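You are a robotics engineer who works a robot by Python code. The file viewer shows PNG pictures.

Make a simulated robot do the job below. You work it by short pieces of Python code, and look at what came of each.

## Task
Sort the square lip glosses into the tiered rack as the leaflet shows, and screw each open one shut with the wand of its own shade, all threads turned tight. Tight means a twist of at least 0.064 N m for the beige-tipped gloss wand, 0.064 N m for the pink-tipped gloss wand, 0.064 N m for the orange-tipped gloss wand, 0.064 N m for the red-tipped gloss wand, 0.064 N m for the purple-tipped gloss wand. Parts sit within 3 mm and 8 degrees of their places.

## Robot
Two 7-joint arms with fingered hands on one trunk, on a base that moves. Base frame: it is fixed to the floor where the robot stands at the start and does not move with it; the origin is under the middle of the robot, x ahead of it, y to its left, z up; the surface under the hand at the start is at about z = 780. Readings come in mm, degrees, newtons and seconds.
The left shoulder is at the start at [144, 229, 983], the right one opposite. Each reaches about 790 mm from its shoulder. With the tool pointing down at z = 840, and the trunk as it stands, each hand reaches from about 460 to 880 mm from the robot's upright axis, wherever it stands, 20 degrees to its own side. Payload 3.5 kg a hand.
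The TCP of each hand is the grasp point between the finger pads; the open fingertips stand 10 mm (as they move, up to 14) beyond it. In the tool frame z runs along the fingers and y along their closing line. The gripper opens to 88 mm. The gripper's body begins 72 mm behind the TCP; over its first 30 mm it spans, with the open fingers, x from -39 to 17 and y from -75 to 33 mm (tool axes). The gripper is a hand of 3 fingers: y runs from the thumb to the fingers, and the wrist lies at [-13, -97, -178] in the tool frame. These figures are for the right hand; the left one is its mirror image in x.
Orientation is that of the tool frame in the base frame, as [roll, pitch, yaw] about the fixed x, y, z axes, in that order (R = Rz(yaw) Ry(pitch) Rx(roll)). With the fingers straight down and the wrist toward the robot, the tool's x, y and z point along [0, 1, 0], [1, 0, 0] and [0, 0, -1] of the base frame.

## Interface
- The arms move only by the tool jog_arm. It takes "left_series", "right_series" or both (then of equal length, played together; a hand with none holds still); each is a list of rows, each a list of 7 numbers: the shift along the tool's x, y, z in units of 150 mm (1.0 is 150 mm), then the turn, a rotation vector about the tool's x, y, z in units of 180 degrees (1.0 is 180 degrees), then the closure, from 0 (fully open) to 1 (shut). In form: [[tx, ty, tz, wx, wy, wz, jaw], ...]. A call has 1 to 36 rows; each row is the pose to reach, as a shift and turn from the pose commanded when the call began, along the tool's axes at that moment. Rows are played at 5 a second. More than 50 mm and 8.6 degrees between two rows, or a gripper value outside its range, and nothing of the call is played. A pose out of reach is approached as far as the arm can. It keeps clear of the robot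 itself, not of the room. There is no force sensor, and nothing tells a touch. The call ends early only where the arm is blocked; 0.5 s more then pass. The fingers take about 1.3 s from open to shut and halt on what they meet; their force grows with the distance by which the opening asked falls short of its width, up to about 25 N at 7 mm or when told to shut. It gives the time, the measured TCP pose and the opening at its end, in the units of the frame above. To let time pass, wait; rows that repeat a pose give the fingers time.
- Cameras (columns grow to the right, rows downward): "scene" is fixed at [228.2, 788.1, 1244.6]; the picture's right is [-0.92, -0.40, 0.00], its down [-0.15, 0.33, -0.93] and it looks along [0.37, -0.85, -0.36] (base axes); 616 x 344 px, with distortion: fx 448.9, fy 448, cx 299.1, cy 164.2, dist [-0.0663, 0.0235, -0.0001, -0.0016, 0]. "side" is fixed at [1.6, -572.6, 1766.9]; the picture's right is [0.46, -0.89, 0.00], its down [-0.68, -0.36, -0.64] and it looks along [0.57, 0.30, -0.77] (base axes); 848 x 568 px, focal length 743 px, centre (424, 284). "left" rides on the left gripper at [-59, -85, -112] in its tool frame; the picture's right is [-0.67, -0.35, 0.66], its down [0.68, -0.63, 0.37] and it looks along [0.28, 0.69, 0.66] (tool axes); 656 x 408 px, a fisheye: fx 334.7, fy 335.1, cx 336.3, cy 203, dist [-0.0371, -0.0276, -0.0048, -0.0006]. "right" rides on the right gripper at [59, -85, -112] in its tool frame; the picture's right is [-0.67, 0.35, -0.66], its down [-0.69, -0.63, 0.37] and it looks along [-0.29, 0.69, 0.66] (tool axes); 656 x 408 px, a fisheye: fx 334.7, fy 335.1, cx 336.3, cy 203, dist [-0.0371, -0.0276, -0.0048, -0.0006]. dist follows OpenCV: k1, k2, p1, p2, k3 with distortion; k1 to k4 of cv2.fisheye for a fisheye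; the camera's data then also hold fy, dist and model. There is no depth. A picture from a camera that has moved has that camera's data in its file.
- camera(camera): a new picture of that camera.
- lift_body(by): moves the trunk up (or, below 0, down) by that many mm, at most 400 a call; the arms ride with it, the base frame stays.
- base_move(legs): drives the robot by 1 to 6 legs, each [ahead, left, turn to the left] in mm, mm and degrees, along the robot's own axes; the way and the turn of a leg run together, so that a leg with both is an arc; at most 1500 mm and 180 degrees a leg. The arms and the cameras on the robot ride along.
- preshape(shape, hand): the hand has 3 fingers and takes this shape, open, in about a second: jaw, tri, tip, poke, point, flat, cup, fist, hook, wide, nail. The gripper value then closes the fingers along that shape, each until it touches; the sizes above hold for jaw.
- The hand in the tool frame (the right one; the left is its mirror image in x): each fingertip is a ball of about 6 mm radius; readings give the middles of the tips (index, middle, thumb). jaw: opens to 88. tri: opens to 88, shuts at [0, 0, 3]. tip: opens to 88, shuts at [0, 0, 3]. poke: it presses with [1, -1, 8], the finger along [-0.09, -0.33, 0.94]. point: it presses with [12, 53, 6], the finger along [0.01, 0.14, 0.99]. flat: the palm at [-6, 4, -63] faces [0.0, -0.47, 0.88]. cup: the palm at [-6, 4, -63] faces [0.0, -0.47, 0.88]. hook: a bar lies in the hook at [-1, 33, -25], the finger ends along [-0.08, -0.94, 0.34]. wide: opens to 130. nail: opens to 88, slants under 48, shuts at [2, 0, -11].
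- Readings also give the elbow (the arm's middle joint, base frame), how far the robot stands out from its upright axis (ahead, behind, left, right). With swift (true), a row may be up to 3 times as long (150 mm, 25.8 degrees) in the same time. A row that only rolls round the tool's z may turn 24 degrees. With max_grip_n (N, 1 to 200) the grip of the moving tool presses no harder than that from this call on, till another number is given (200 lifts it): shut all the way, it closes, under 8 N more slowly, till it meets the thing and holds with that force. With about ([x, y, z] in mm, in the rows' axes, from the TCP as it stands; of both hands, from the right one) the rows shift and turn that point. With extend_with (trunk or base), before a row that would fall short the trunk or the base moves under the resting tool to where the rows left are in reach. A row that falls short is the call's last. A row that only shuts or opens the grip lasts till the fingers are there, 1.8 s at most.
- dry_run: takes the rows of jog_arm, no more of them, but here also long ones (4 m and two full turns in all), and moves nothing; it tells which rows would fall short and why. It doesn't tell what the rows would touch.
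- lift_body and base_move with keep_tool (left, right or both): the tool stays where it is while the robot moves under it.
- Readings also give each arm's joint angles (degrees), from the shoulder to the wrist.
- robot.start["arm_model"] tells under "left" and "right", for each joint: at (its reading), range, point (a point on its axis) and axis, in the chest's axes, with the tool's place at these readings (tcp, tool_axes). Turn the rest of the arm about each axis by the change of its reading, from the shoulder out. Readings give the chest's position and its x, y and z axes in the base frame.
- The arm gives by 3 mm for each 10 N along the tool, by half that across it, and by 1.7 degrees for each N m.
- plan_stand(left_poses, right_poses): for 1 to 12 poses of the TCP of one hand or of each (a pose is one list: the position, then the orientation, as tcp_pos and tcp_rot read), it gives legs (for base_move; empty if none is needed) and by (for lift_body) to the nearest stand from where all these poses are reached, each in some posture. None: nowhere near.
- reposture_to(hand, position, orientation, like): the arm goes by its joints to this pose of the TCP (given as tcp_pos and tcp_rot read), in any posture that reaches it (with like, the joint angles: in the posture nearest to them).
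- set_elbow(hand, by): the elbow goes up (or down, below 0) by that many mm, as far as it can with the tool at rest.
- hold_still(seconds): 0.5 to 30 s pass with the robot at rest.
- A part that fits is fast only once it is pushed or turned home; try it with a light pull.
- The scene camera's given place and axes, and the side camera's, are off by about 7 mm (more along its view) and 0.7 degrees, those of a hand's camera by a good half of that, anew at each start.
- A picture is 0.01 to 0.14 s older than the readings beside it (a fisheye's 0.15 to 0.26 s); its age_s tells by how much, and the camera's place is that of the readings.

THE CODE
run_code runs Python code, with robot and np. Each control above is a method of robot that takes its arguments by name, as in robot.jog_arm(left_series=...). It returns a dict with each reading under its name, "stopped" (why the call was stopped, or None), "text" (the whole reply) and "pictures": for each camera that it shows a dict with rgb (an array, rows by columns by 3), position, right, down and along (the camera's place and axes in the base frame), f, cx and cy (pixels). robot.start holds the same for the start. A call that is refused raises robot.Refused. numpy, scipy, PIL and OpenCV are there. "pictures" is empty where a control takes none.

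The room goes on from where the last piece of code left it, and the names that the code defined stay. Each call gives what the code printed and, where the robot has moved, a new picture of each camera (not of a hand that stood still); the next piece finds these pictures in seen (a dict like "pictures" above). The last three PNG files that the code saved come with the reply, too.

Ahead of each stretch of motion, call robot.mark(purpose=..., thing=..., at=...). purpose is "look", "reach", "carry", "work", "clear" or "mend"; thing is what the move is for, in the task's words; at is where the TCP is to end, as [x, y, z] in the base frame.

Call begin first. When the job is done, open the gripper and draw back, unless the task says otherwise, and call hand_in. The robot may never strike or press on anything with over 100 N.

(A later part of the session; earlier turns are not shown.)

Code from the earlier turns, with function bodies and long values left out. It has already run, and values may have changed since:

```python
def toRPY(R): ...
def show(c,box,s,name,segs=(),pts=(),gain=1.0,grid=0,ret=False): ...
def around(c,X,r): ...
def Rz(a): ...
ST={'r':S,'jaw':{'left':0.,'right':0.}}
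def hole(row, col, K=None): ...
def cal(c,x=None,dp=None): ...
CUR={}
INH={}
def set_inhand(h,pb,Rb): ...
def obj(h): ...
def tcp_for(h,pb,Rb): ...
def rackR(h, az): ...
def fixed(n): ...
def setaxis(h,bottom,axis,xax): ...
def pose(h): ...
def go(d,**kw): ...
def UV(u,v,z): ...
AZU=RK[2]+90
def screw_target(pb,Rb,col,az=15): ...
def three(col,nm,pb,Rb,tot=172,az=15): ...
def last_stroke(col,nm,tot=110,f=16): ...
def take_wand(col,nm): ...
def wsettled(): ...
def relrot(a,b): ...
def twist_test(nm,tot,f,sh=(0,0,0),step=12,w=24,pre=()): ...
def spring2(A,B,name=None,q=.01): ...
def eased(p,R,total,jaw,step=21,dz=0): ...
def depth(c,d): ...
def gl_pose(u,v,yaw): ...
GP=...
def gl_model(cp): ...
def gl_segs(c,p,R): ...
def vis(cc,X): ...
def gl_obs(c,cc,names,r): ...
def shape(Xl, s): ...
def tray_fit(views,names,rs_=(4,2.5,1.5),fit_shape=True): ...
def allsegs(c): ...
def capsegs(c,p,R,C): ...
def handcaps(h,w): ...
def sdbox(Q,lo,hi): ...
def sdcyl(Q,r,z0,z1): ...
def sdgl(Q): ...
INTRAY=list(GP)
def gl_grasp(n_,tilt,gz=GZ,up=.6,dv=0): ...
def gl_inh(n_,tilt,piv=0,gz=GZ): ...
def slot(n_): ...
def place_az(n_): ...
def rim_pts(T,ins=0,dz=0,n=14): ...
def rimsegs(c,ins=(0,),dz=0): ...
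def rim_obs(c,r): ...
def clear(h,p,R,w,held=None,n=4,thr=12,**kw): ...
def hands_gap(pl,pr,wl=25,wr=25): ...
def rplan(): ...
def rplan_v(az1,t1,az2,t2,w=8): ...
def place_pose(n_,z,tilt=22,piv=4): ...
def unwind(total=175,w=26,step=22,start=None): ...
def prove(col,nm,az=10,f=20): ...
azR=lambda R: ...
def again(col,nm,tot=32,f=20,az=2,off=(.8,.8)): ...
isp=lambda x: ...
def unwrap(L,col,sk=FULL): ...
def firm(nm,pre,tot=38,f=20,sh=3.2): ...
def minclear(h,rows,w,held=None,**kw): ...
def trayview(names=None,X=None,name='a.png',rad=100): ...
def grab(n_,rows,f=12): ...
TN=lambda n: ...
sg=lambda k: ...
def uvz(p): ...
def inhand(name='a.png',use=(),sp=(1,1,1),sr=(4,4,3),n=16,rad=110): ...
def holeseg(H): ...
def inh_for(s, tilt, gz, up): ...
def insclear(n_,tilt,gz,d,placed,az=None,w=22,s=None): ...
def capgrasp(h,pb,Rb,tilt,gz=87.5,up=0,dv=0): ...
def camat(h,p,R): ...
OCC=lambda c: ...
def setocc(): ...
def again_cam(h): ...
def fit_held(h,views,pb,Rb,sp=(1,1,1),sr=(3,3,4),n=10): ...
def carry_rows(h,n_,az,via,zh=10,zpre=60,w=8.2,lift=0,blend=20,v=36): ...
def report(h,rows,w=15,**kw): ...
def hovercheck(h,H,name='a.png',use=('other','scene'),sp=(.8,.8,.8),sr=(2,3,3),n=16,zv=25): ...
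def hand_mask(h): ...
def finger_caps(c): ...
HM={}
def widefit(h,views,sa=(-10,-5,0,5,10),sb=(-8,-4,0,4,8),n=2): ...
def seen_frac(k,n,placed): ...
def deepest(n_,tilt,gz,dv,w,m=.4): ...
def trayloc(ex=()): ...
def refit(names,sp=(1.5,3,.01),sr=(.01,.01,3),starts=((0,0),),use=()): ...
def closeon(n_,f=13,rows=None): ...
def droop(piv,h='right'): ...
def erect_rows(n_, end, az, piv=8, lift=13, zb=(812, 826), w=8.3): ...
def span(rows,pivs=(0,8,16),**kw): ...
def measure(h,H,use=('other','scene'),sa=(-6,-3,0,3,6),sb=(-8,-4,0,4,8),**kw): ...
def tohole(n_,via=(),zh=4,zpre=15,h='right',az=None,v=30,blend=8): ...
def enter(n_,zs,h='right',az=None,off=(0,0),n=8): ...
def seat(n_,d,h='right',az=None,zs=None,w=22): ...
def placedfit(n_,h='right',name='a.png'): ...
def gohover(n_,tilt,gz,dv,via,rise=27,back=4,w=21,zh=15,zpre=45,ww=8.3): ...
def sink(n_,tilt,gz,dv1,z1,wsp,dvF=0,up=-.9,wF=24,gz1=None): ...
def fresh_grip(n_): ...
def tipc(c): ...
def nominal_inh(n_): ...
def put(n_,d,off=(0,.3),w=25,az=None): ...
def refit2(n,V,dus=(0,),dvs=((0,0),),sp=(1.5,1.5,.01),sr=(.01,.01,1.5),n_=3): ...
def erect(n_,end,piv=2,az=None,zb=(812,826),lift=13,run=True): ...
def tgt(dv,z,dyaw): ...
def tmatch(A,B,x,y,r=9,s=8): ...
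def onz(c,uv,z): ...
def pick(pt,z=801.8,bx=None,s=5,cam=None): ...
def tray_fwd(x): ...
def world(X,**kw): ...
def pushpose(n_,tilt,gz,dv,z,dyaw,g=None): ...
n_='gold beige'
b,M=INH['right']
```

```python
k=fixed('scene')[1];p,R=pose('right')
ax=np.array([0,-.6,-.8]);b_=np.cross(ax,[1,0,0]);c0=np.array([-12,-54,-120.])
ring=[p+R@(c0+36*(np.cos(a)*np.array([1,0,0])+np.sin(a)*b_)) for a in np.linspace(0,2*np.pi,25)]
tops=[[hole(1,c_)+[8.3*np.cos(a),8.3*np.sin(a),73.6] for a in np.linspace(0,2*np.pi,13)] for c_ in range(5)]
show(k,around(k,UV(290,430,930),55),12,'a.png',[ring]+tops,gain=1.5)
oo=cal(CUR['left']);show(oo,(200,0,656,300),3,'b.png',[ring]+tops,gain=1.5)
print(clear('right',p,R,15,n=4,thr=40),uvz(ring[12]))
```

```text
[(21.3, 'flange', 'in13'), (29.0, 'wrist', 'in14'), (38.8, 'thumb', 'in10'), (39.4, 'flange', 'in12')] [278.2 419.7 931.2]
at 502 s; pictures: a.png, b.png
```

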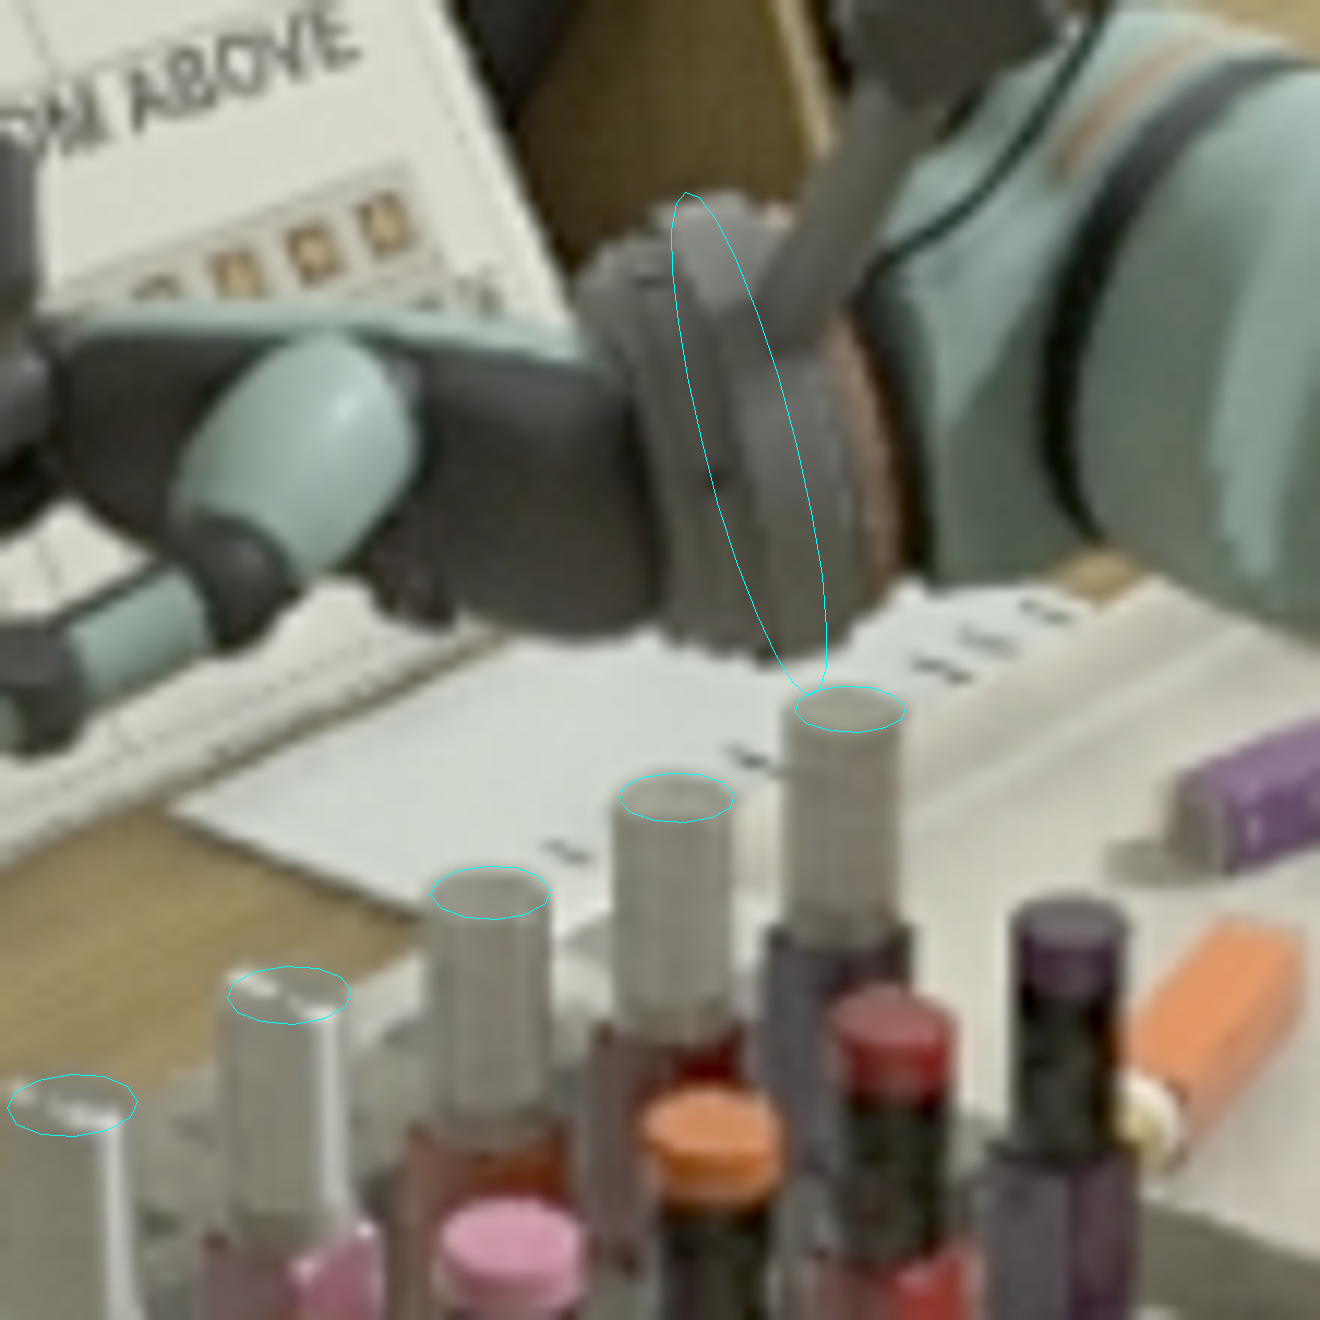

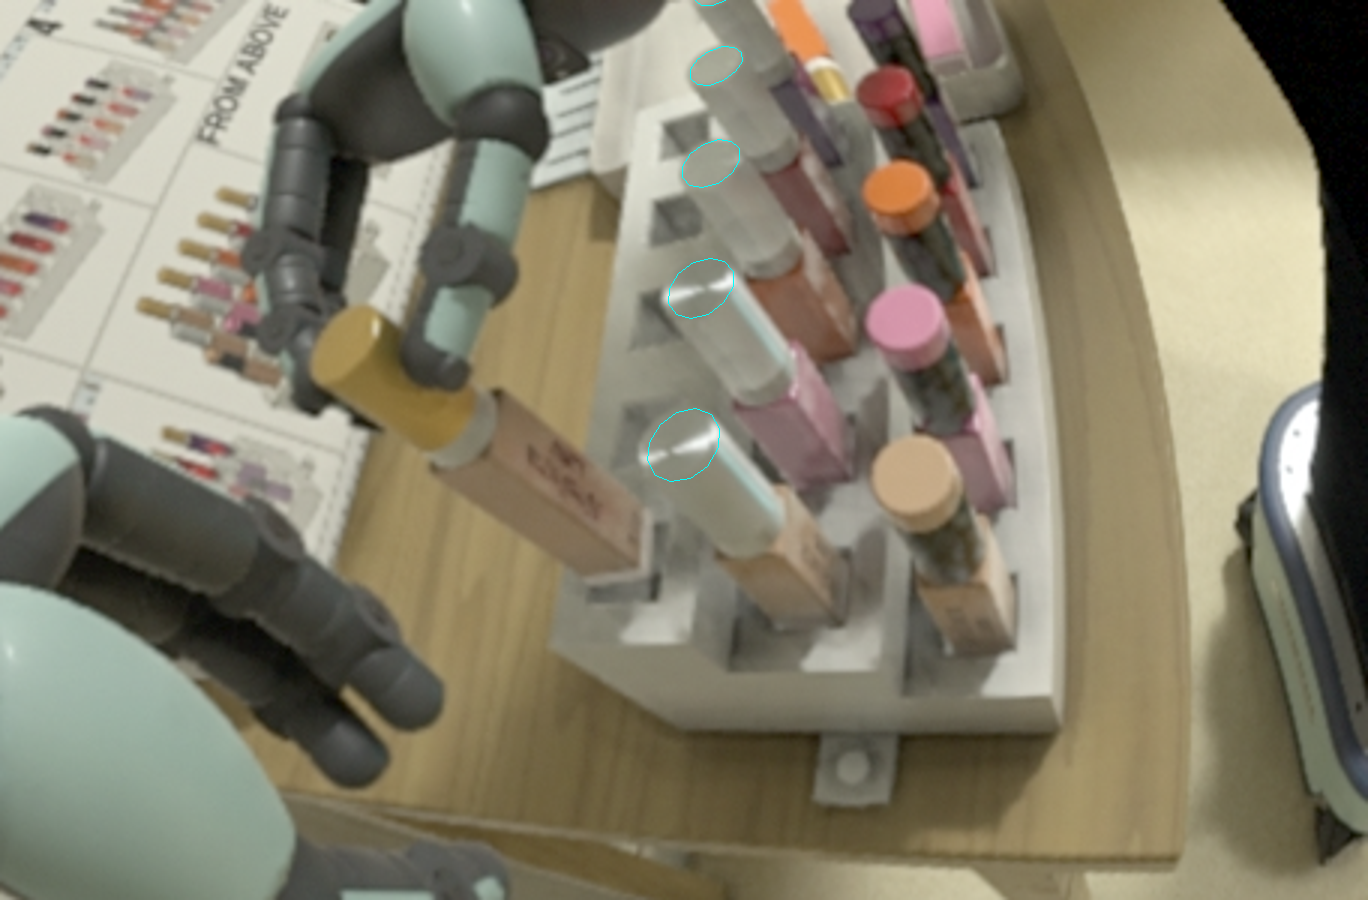

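```python
H=hole(*slot(n_));pb,Rb=obj('right');set_inhand('right',pb,Rz(toRPY(Rb)[2]))
put(n_,16,off=(0,.1),w=25)
```

```text
in hand [-87.74   0.52  19.14] axis [ 97.62   1.56 -21.63] xaxis [-21.58  -3.26 -97.59]
right [570.33 247.55 942.81] [176.27 -77.36  78.  ] read-cmd [-0.51 -1.35  0.24] w 13.0 rows 3 
   q [32.7, -0.7, -27.1, 83.7, 16.8, -29.3, 92.2] elb [203.2, -67.8, 919.7] t 502.4
[[5.4, 12.2, 3.7], [-9.9, 12.5, 2.8], [-0.3, -11.9, 1.4]]
locate n 9 in 8 rms px 0.41 shift from first guess [ 0.61  0.25  0.37  0.07 -0.15  0.  ]
locate n 18 in 17 rms px 0.46 shift from first guess [-0.16  0.24  0.07 -0.12  0.08  0.15]
fit n 141/198 in 106 x [-0.79  0.76  0.26 -0.68 -0.21  0.87] sd [0.21 0.27 0.24 0.24 0.21 0.93] costs [np.float64(103.1), np.float64(104.1), np.float64(105.2), np.float64(105.3)]
in hand [-87.38   0.29  19.56] axis [ 97.67   2.77 -21.29] xaxis [-21.25  -1.73 -97.7 ]
pitch 12.3 tips (along, past the axis, side): [[94.3, 4.3, 9.3], [79.6, 0.1, 10.0], [88.6, 0.8, -14.6]]
in rack axes (back,left,up): offset [ 0.45  0.67 -4.44] lean [0.64 0.23] turn 1.0
depth -4.436350355279842 slip -0.2548180892707137
[ -9.  -13.5 -16. ] [(0.4, 'flange', 'in13'), (10.8, 'wrist', 'in14')]
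right [569.18 247.01 931.68] [172.14 -77.51  81.09] read-cmd [-0.8  -1.19 -0.81] w 13.0 rows 3 
   q [31.1, -2.0, -26.7, 82.3, 13.5, -26.0, 90.9] elb [191.9, -61.6, 917.3] t 503.3
[[5.4, 12.2, 3.7], [-9.9, 12.5, 2.8], [-0.3, -11.9, 1.4]]
right [568.97 246.72 931.53] [171.93 -77.46  81.29] read-cmd [-0.64 -0.87 -0.43] w 23.7 rows 1 
   q [31.1, -1.9, -26.6, 82.3, 13.5, -26.1, 91.0] elb [191.9, -61.6, 917.3] t 504.5
locate n 15 in 14 rms px 0.26 shift from first guess [-0.02 -0.16 -0.03 -0.09  0.03  0.12]
placed: costs [77, 90, 95] foot [  0.38   0.43 -27.31] lean [0.43 0.34] turn -0.3
at 505 s; pictures: scene, right, side, a.png
```

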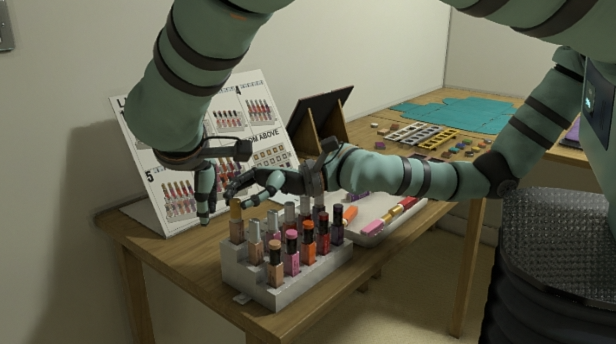

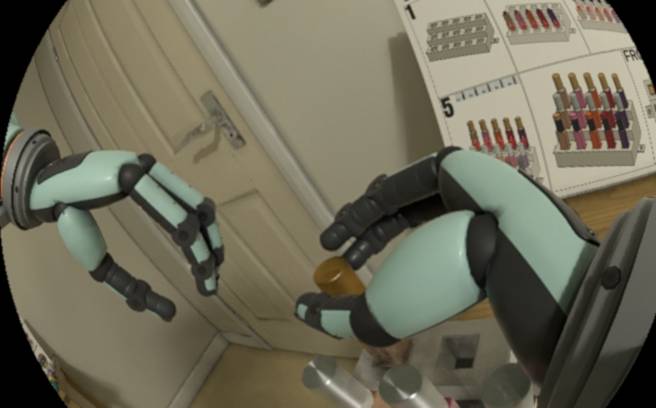

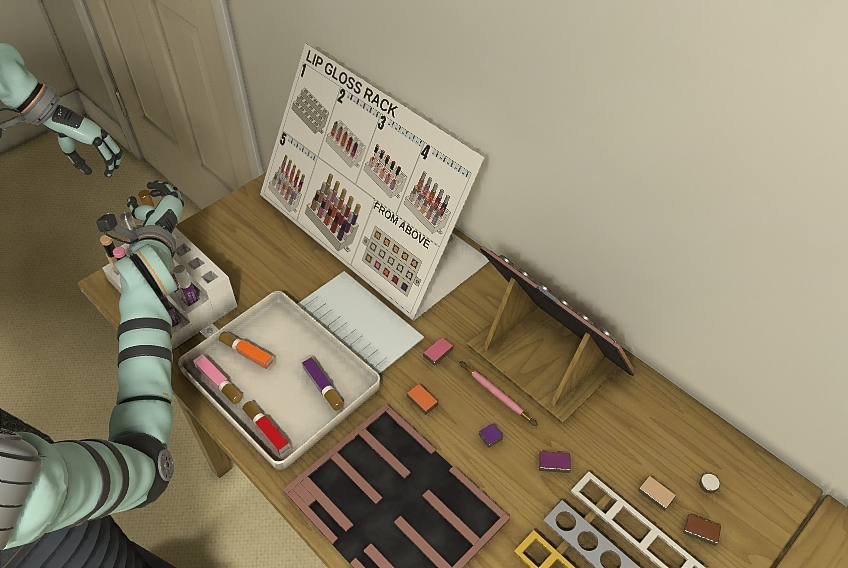

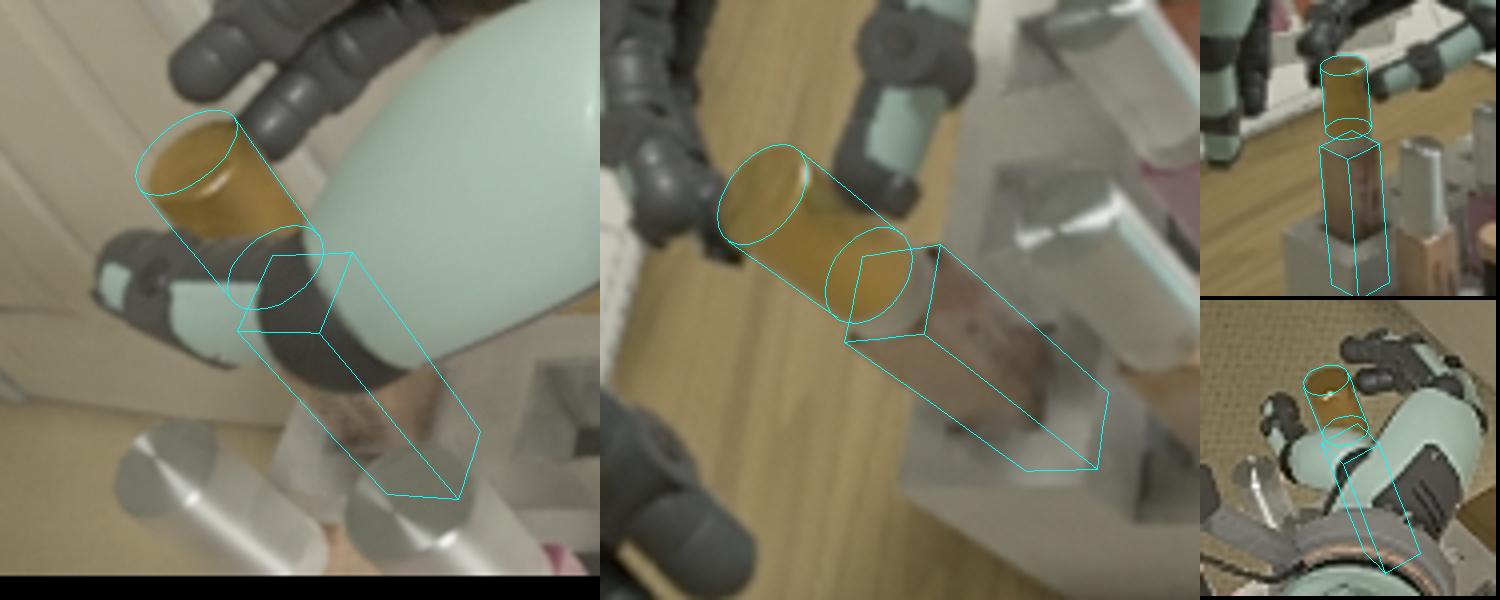

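```python
V=[fixed('side'),fixed('scene')];s2,sc2=V[0]
for k in INTRAY: refit2(k,[V[0]],dvs=((0,0),(2,2),(-2,-2)),n_=4);print(GP[k])
cor=[tray_fwd(np.array(x))[0] for x in((-61.6,352.6),(188,352.6),(188,551.2),(-61.6,551.2))];print(cor)
show(sc2,around(sc2,UV(60,430,800),100),8,'a.png',[s for n in INTRAY for s in gl_segs(sc2,*gl_pose(*GP[n]))]+[[UV(*cor[i],806),UV(*cor[(i+1)%4],806)] for i in range(4)],gain=1.3)
n_='gold pink'
print([(dv,deepest(n_,9,86.5,dv,21)) for dv in(0,1,2,3,4,5)])
for dv,z in((3,8),(6,6),(8,5),(5,3),(5,-.9),(6,-.9),(7,-.9)):
    p,R=pushpose(n_,9,86.5,dv,z,-dv*.9);print(dv,z,uvz(p),clear('right',p,R,21.4,ex=[n_],n=4,thr=12))
```

```text
gold purple cost [9, 11, 29] moved: bottom [0.1 0.6] cap [0.2 0.3]
[ 53.52 501.35 189.28]
gold orange cost [7, 9, 29] moved: bottom [ 0.  -0.2] cap [ 0.  -0.1]
[ 85.6  459.4  -13.68]
gold pink cost [7, 9, 9] moved: bottom [ 0.8 -0.2] cap [0.8 0.5]
[171.31 382.   178.84]
gold red cost [14, 16, 17] moved: bottom [0.  0.1] cap [ 0.  -0.1]
[-49.91 382.52   3.24]
[array([-64.59, 359.17]), array([185.01, 354.43]), array([188.78, 553.03]), array([-60.82, 557.77])]
[(0, (np.float64(6.0), 'thumb', 'wall')), (1, (np.float64(4.0), 'thumb', 'wall')), (2, (np.float64(6.5), 'thumb tip', 'gold pink')), (3, (np.float64(8.0), 'thumb tip', 'gold pink')), (4, (np.float64(9.5), 'thumb tip', 'gold pink')), (5, (np.float64(10.5), 'thumb tip', 'gold pink'))]
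3 8 [ 86.7 387.3 804.4] [(3.8, 'thumb', 'wall')]
6 6 [ 86.7 390.2 802.4] [(5.7, 'thumb', 'wall')]
8 5 [ 86.8 392.2 801.4] [(7.2, 'thumb', 'wall')]
5 3 [ 86.7 389.3 799.4] [(3.6, 'thumb', 'wall')]
5 -0.9 [ 86.7 389.3 795.5] [(1.9, 'thumb', 'wall')]
6 -0.9 [ 86.7 390.2 795.5] [(2.9, 'thumb', 'wall')]
7 -0.9 [ 86.8 391.2 795.5] [(3.9, 'thumb', 'wall')]
at 505 s; pictures: a.png
```

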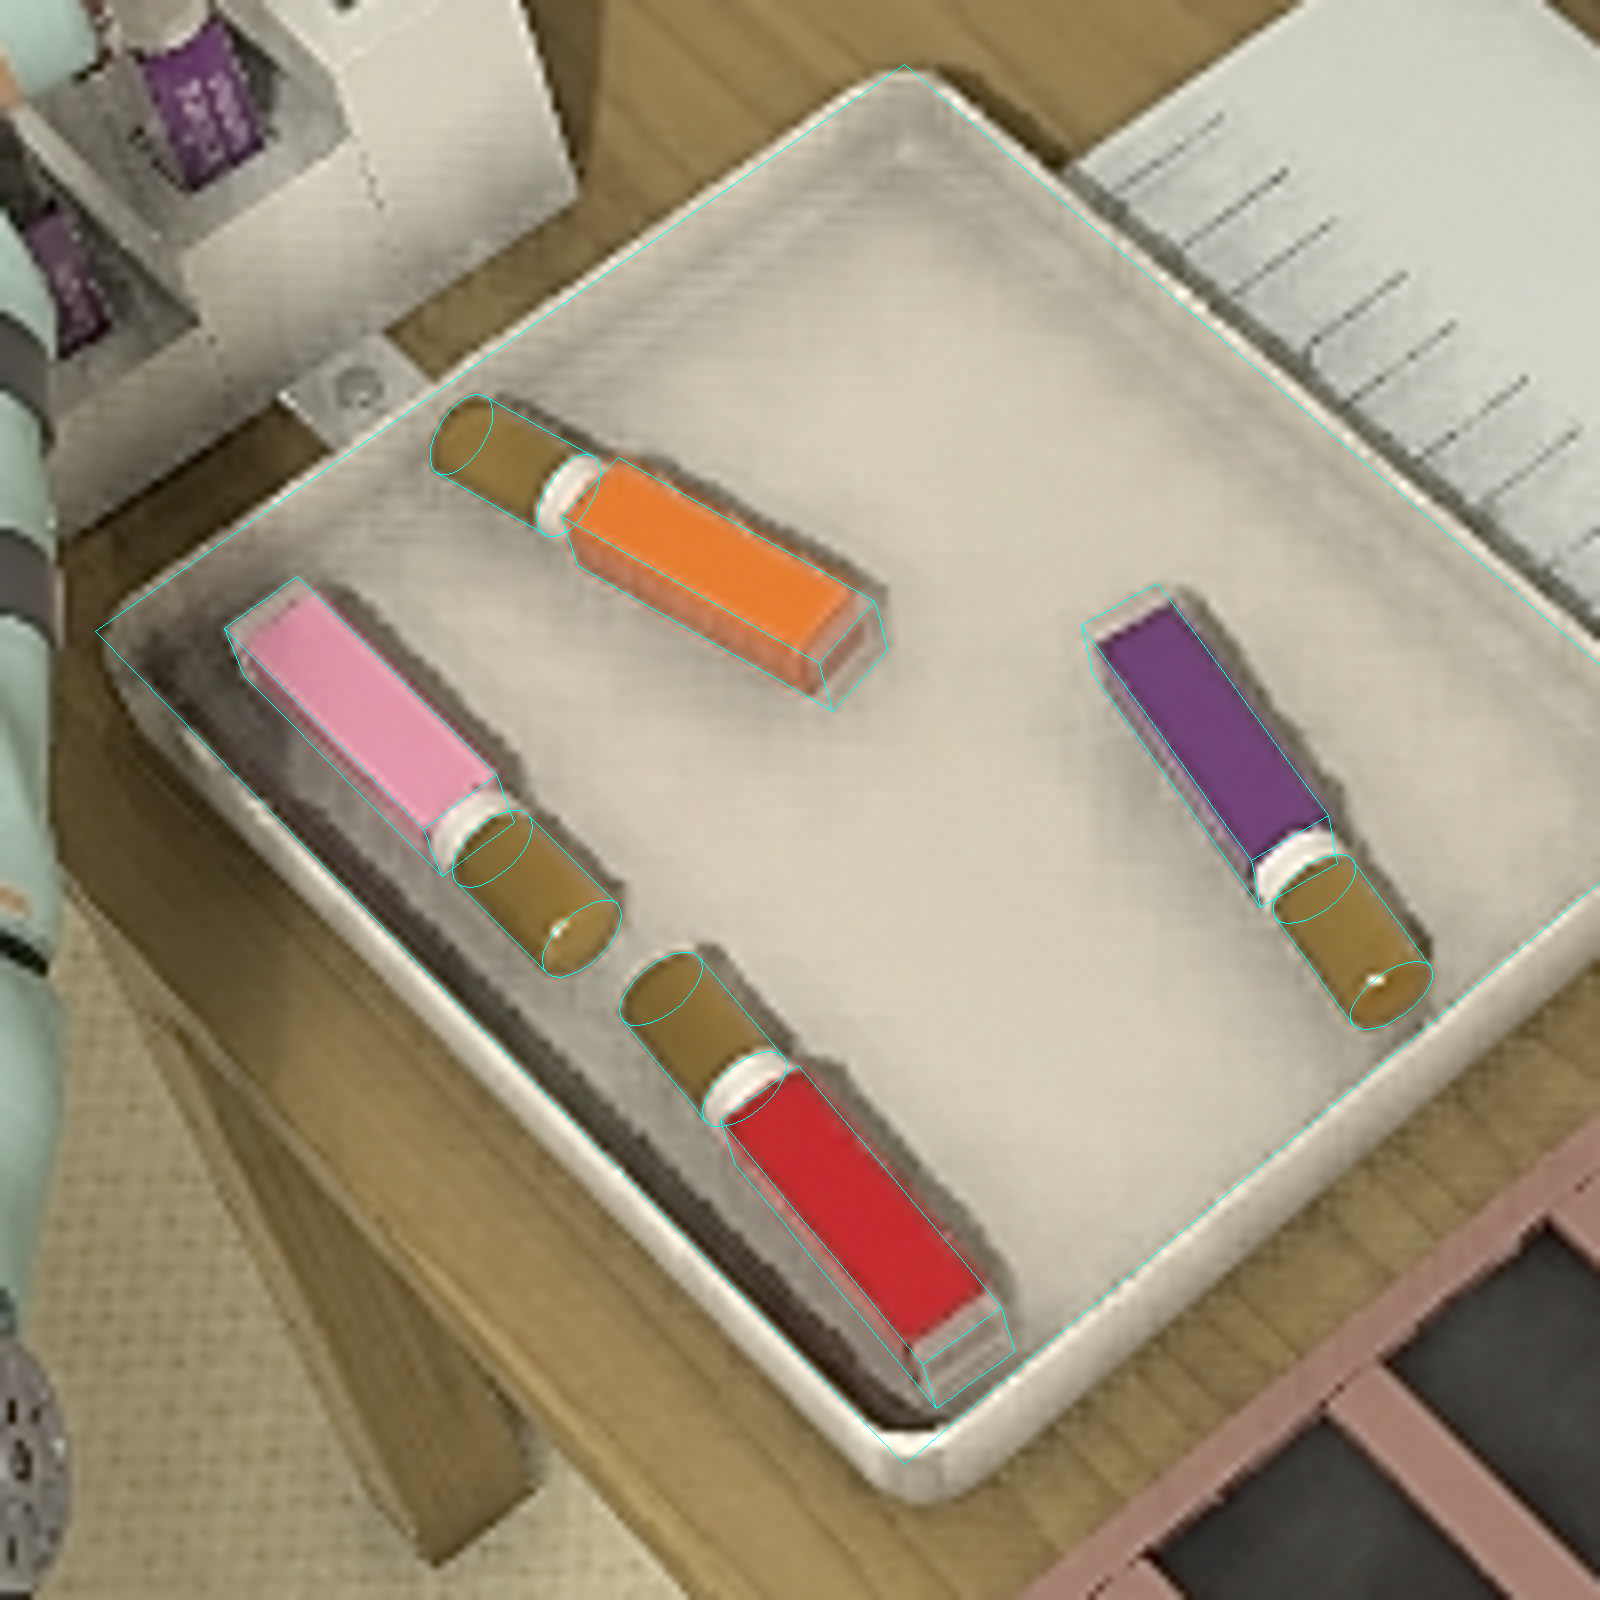

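```python
gohover('gold pink',9,86.5,1,[((255,450,958),.3),((130,400,900),.75)],rise=22,back=14,zh=16,zpre=46)
```

```text
([1.0, 6.9, 27.2, 39.6, 39.7, 38.2, 30.6, 45.9, 75.3, 79.9, 51.1, 25.0, 9.1, 5.4], (1.0, 'middle tip', 'in20')) 51
right [391.64 -34.22 813.9 ] [-179.99   -8.91   73.42] read-cmd [-2.1  -0.37  1.65] w 22.1 rows 14 
   q [13.6, 37.7, -37.2, 127.7, 35.0, -102.8, 103.9] elb [109.9, -265.8, 935.8] t 507.9
[[5.0, 16.0, 4.3], [-10.4, 17.2, 3.7], [0.4, -17.7, 2.2]]
locate_by n 160 in 137 shift [ 0.63 -0.15 -0.21  0.14 -0.08 -0.07]
[-0.6 -1.  17.2]
at 508 s; pictures: scene, right, side, a.png
```

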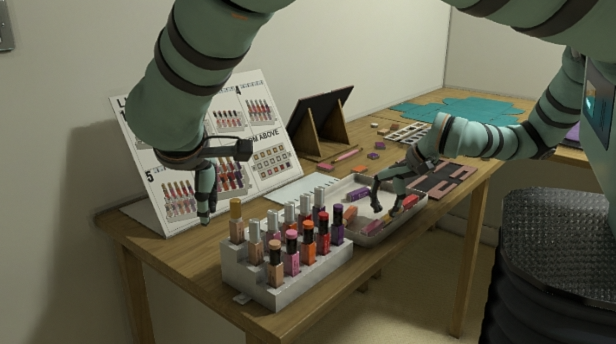

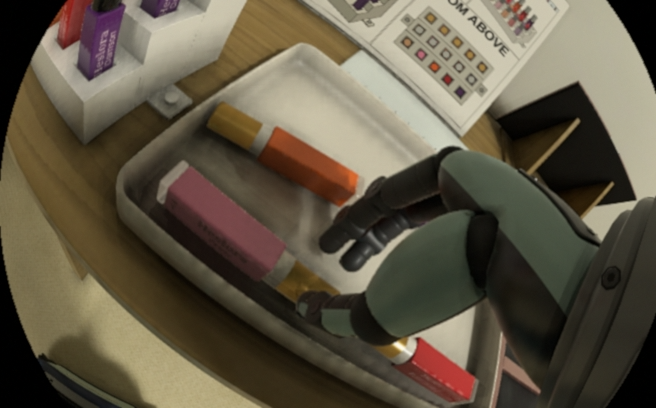

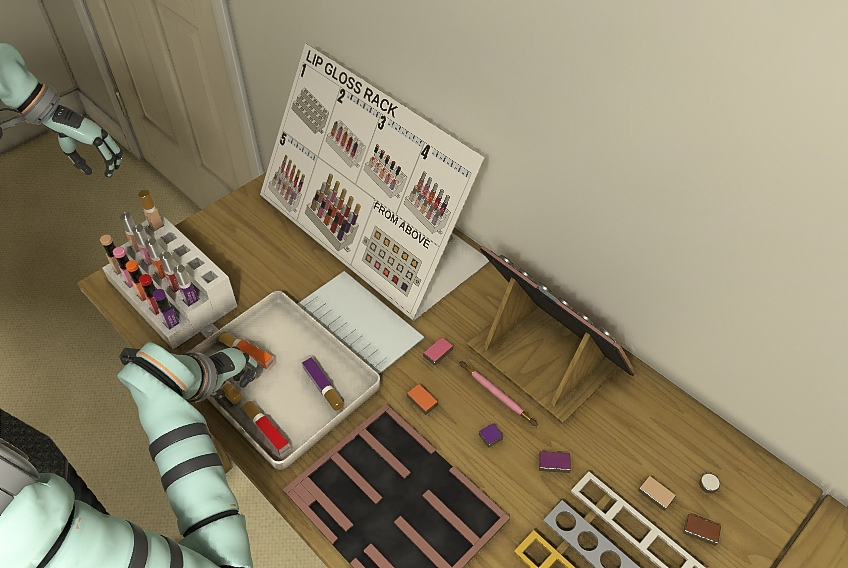

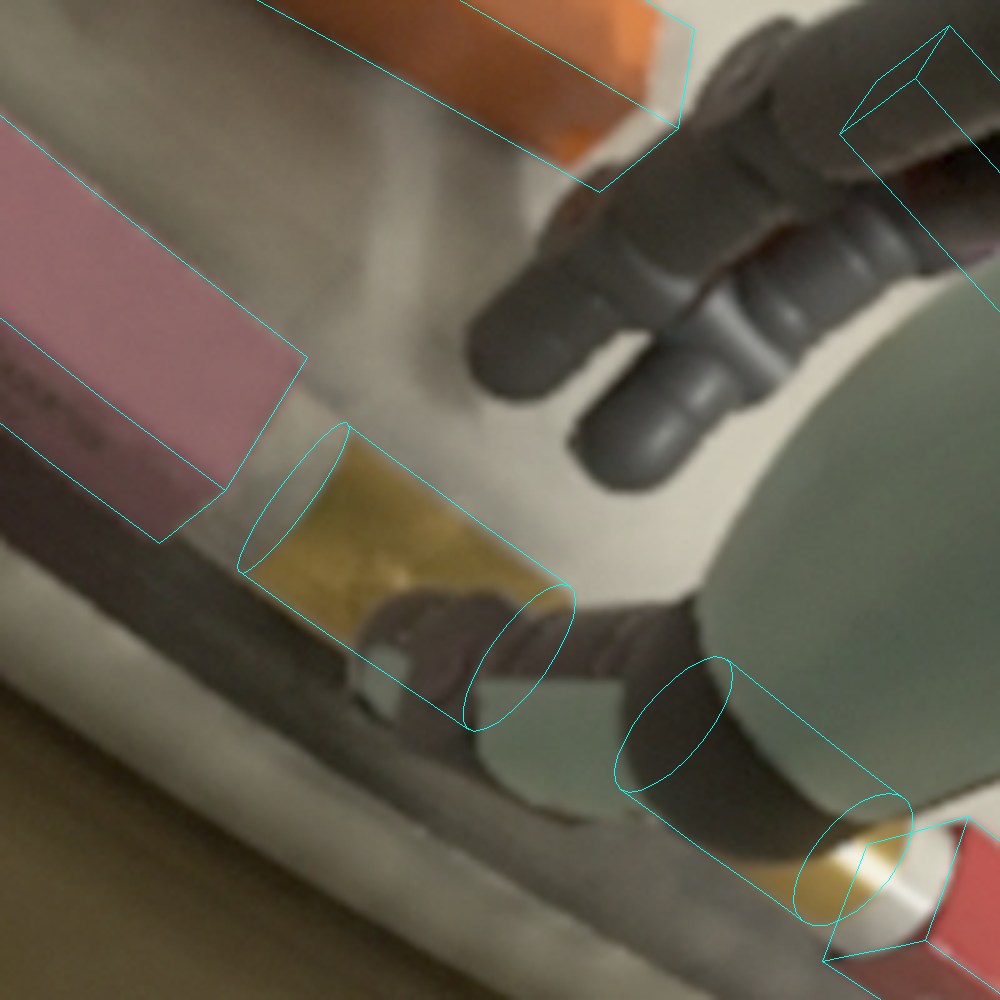

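```python
def after_sink(n_,tilt,gz,guess,others=(),rad=130,dvs=[(a,b) for a in(-4,0,4) for b in(-3,0,3)]):
    GP[n_]=GP[n_]+guess;HM.clear();HM['right']=hand_mask('right')
    if len([k for k in INTRAY if k!=n_ and k not in others])>1: trayloc(ex=[n_,*others])
    c=CUR['right'];V=[(c,cal(c)),fixed('side')]
    refit2(n_,V,dvs=dvs)
    for k in others: refit2(k,V,dvs=[(a,b) for a in(-3,0,3) for b in(-3,0,3)])
    print(GP[n_],uvz(pose('right')[0])-uvz(gl_grasp(n_,tilt,gz,up=0)[0]),toRPY(pose('right')[1]),toRPY(gl_grasp(n_,tilt,gz,up=0)[1]));trayview(rad=rad)
n_='gold pink';j=ST['jaw']['right']
rows=[(*pushpose(n_,9,86.5,dv,z,dy),j) for dv,z,dy in((2.2,11.5,0),(2.5,7.5,0),(6.5,6.7,-2.5),(10.8,6.2,-5.5),(10.8,6.2,-6),(7,5,-6.5),(6.8,2,-6.5),(6.8,-.9,-6.5))]
robot.mark(purpose='reach',thing=TN(n_),at=list(rows[-1][0]))
r=go({'right':rows},tag='sink '+n_);print(r['right_fingertips'])
after_sink(n_,9,86.5,[0,-3,-6.3])
```

```text
right [398.64 -35.59 795.49] [-179.92   -8.89   80.03] read-cmd [-0.89 -0.53 -0.  ] w 22.1 rows 8 
   q [14.8, 41.4, -39.4, 123.9, 33.9, -91.4, 96.3] elb [115.6, -280.8, 949.0] t 510.4
[[5.0, 16.0, 4.3], [-10.4, 17.2, 3.7], [0.4, -17.7, 2.2]]
locate_by n 113 in 107 shift [ 0.15 -0.5  -0.36  0.09  0.08 -0.02]
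gold pink cost [57, 59, 64] moved: bottom [-0.9 -0.4] cap [-0.6  2. ]
[170.39 378.63 170.95] [-0.6 -1.8 -1.5] [-179.82   -8.96   79.99] [180.    -9.    81.47]
at 510 s; pictures: scene, right, side, a.png
```

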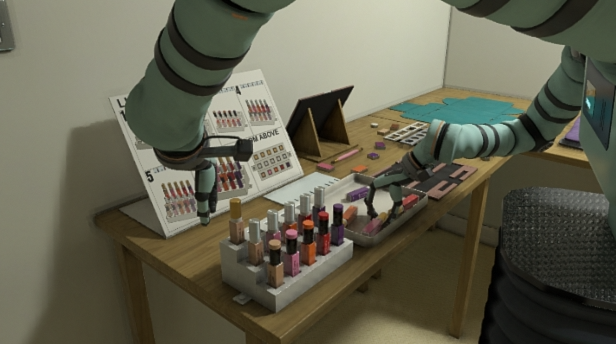

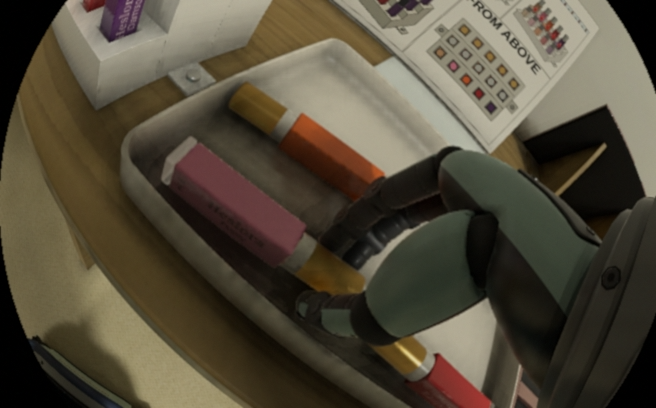

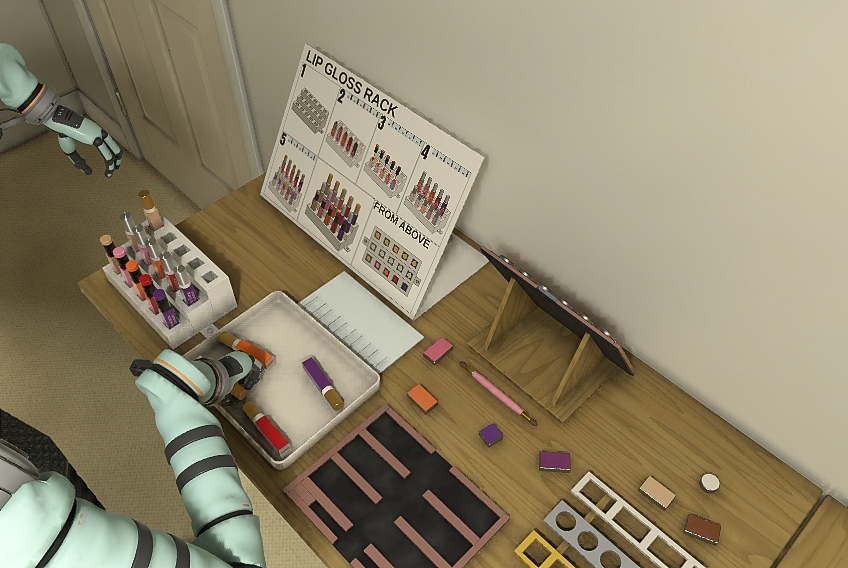

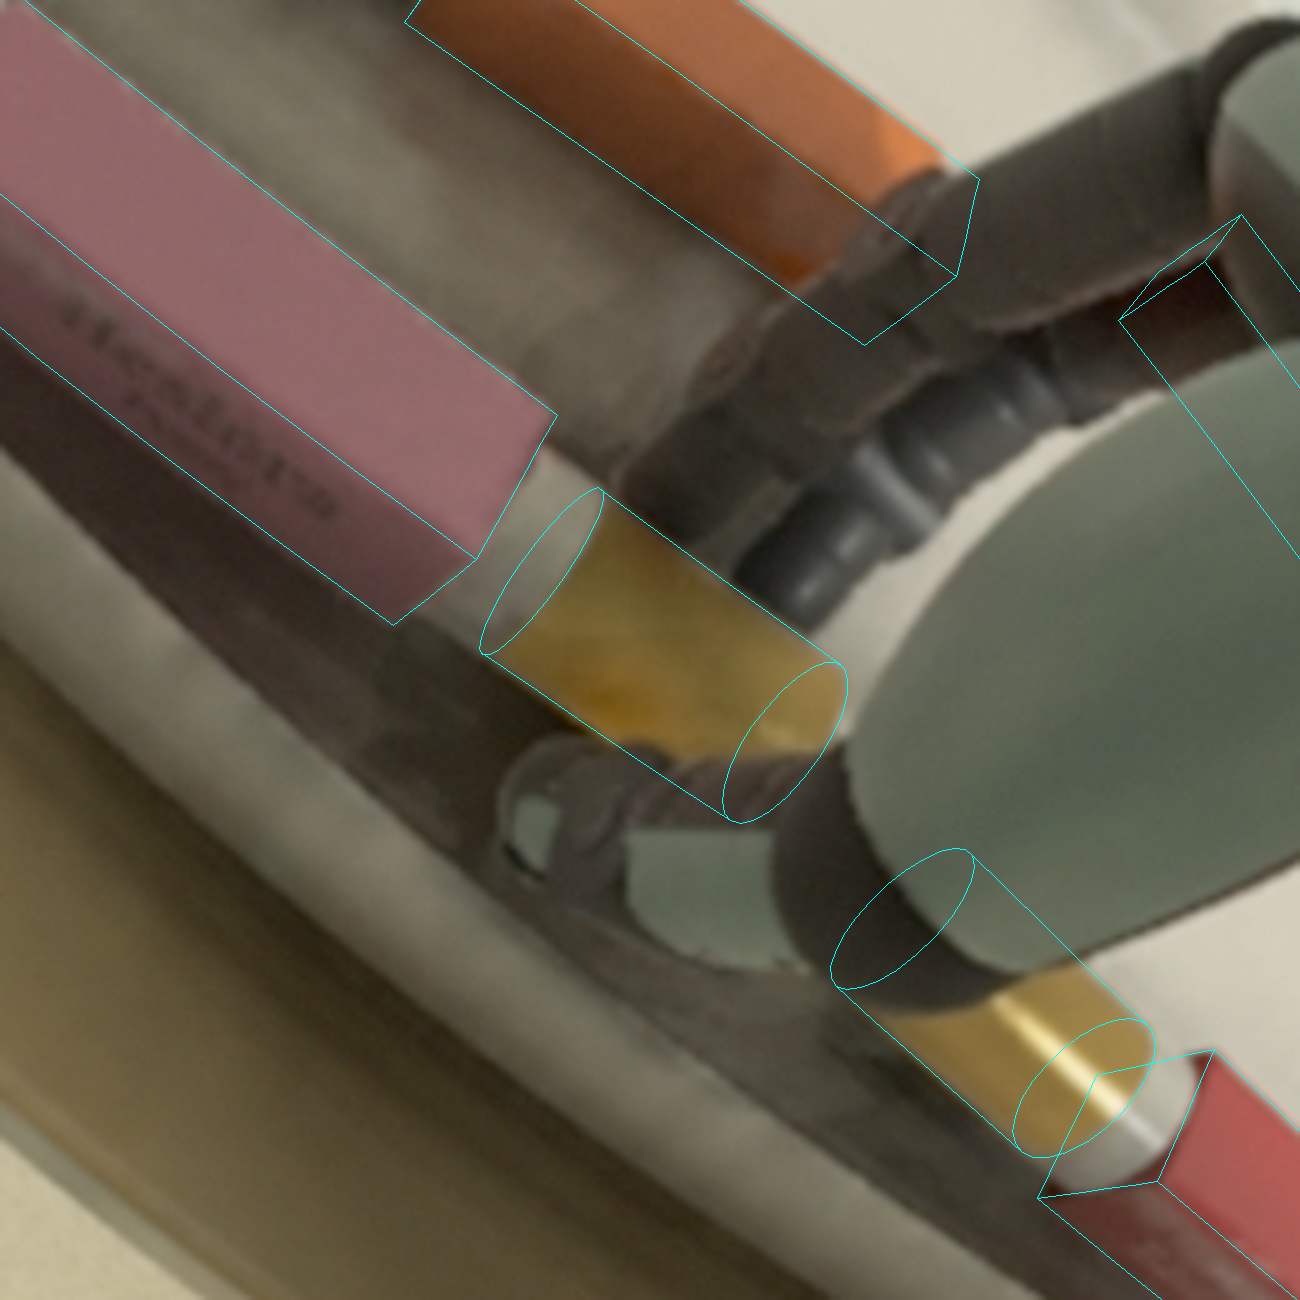

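```python
closeon(n_);print(INH['right'])
```

```text
right [398.43 -35.9  795.12] [-179.84   -8.84   80.02] read-cmd [-0.52  0.09  0.57] w 13.1 rows 1 
   q [14.9, 41.4, -39.4, 124.0, 33.9, -91.4, 96.3] elb [115.6, -280.8, 949.0] t 511.3
[[4.3, 10.0, 4.2], [-8.9, 11.6, 2.7], [0.3, -15.2, 1.9]]
locate_by n 116 in 98 shift [ 0.75  0.33  0.59  0.13 -0.02  0.02]
fit n 47/62 in 43 x [-0.06  2.37 -0.1  -2.23 -0.27 -2.33] sd [0.27 0.3  0.12 0.35 0.4  0.75] costs [np.float64(30.6), np.float64(30.8), np.float64(31.3), np.float64(31.3)]
in hand [83.   -0.47 15.23] axis [-98.83  -1.45 -15.21] xaxis [ 15.15   3.78 -98.77]
pitch 8.8 tips (along, past the axis, side): [[79.3, 1.1, -11.6], [92.6, 1.6, -13.4], [84.0, -0.6, 13.5]]
(array([83.  , -0.47, 15.23]), array([[ 0.15,  0.02, -0.99],
       [ 0.04, -1.  , -0.01],
       [-0.99, -0.04, -0.15]]))
at 511 s; pictures: scene, right, side, a.png
```

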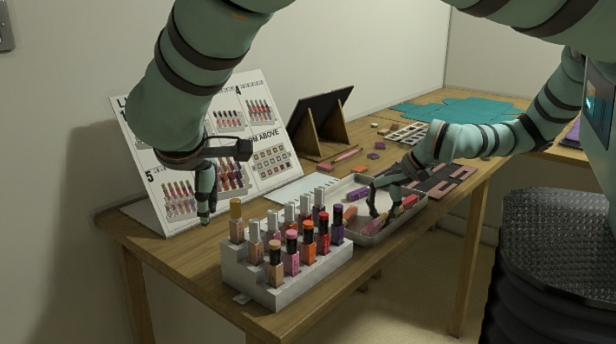

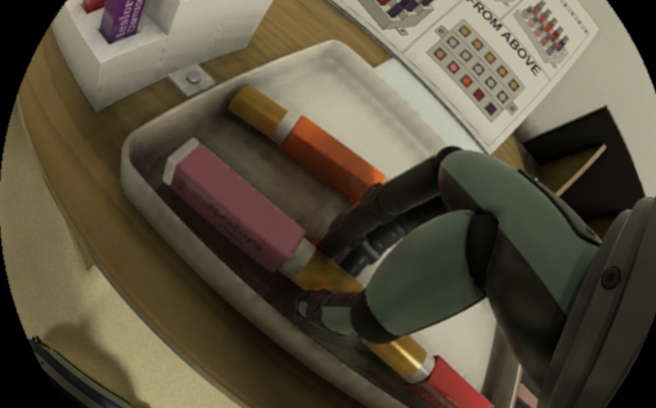

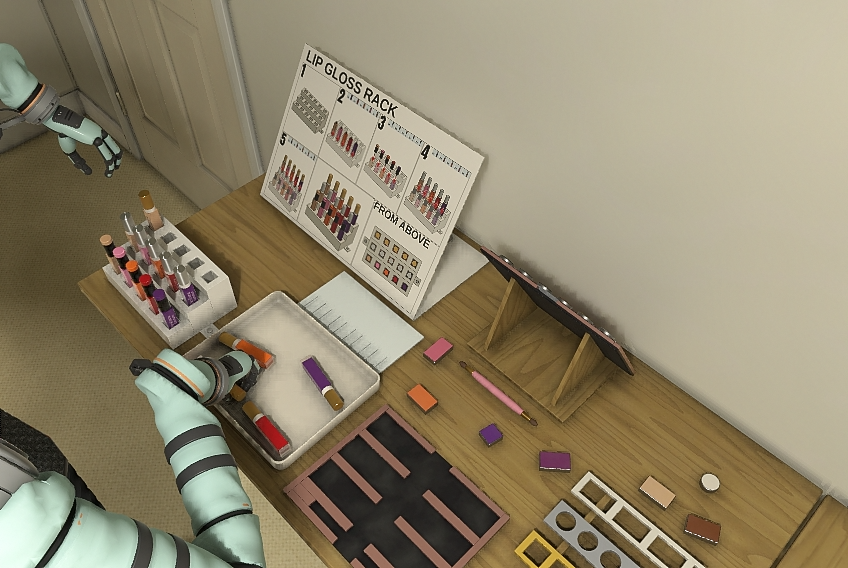

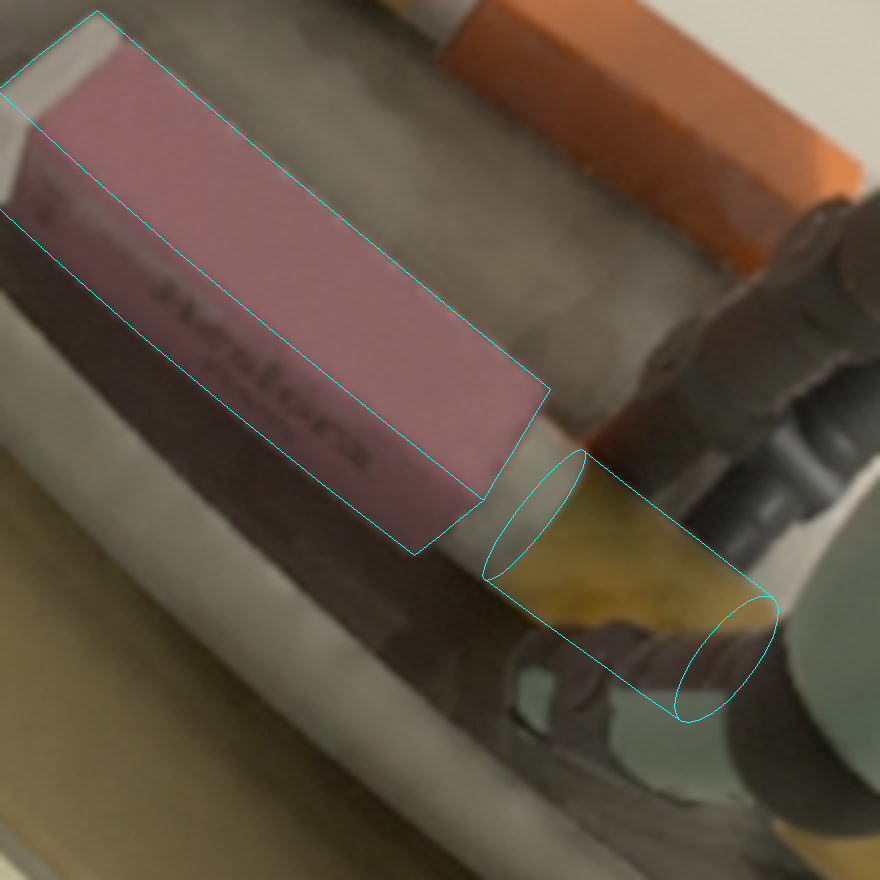

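```python
b,M=INH['right'];setaxis('right',b,M[:,2],[M[0,0],0,M[2,0]])
k=INH['right'];droop(2)
for d in(-16,0,12,21): print(d,clear('right',*tcp_for('right',hole(2,1)-[0,0,d],rackR('right',AZU)),22,n=8,thr=25))
INH['right']=k
erect(n_,(196,474,875),zb=(828,842),lift=26)
```

```text
-16 [(18.3, 'index', 'in20')]
0 [(5.9, 'index', 'in20'), (22.3, 'index', 'in10')]
12 [(3.9, 'index', 'in20'), (10.4, 'index', 'in10'), (16.5, 'thumb', 'in12'), (18.0, 'index', 'in11'), (24.4, 'camera', 'in03')]
21 [(1.6, 'index', 'in10'), (2.5, 'middle', 'in20'), (7.7, 'thumb', 'in12'), (12.1, 'index', 'in11'), (24.0, 'camera', 'in03')]
0 ([14.9, 16.8, 19.0, 21.6, 24.0, 27.3, 31.5, 35.5, 39.7, 44.0, 38.6, 34.7, 32.1, 30.7, 30.1, 30.1], (14.9, 'gloss', 'wall'))
14 ([14.2, 14.3, 14.9, 16.5, 17.3, 19.5, 23.4, 27.5, 32.1, 38.1, 40.3, 37.3, 34.3, 32.1, 31.1, 31.0], (14.2, 'gloss', 'wall'))
0 [399. -35. 799.] [ 14.  40. -37. 123.  35. -92.  94.] 0.0 21 [ 113. -277.  943.]
5 [421. -32. 854.] [  19.   37.  -38.  129.   29. -100.   79.] 0.0 15 [ 135. -263.  940.]
10 [465.  -5. 913.] [ 30.  39. -49. 128.  13. -95.  52.] 0.0 16 [ 187. -259.  963.]
15 [502.  36. 953.] [ 42.  45. -63. 124.  -2. -77.  26.] 0.0 20 [ 233. -268. 1009.]
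17 [509.  46. 959.] [ 45.  46. -65. 122.  -6. -71.  19.] 0.0 22 [ 241. -271. 1020.]
right [508.18  46.78 959.04] [-174.33   79.29  167.99] read-cmd [-1.13  0.84 -0.44] w 11.8 rows 18 
   q [60.7, 49.8, -83.7, 123.6, -3.2, -81.1, 38.4] elb [287.8, -268.9, 1084.0] t 515.4
[[6.5, 11.0, 4.2], [-8.9, 11.6, 2.7], [0.7, -13.6, 2.4]]
locate n 17 in 16 rms px 0.4 shift from first guess [ 0.27 -0.2   0.3  -0.08 -0.11 -0.01]
[(118, 0, -4), (126, -3, 0), (134, -3, -4), (135, -6, -4), (138, -6, 0)]
in hand [82.77  1.43 19.06] axis [-98.16  -1.21 -19.07] xaxis [ 18.88   9.19 -97.77]
locate n 9 in 9 rms px 0.3 shift from first guess [ 0.57 -0.49 -0.   -0.02  0.02 -0.16]
locate n 17 in 16 rms px 0.33 shift from first guess [ 0.16 -0.06  0.17 -0.05 -0.06  0.02]
fit n 116/194 in 92 x [-0.13 -0.27  0.    0.23 -0.06 -0.31] sd [0.33 0.29 0.12 0.31 0.35 0.68] costs [np.float64(105.5), np.float64(106.5), np.float64(106.5), np.float64(106.5)]
in hand [82.76  1.36 19.1 ] axis [-98.19  -0.81 -18.93] xaxis [ 18.76   9.74 -97.74]
pitch 10.9 tips (along, past the axis, side): [[77.6, -0.2, -10.3], [93.0, 1.2, -11.0], [83.9, -0.9, 14.3]]
in rack axes (back,left,up): offset [   3.81 -171.34   15.65] lean [-0.24  0.61] turn -5.7
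at 515 s; pictures: scene, right, side, a.png
```

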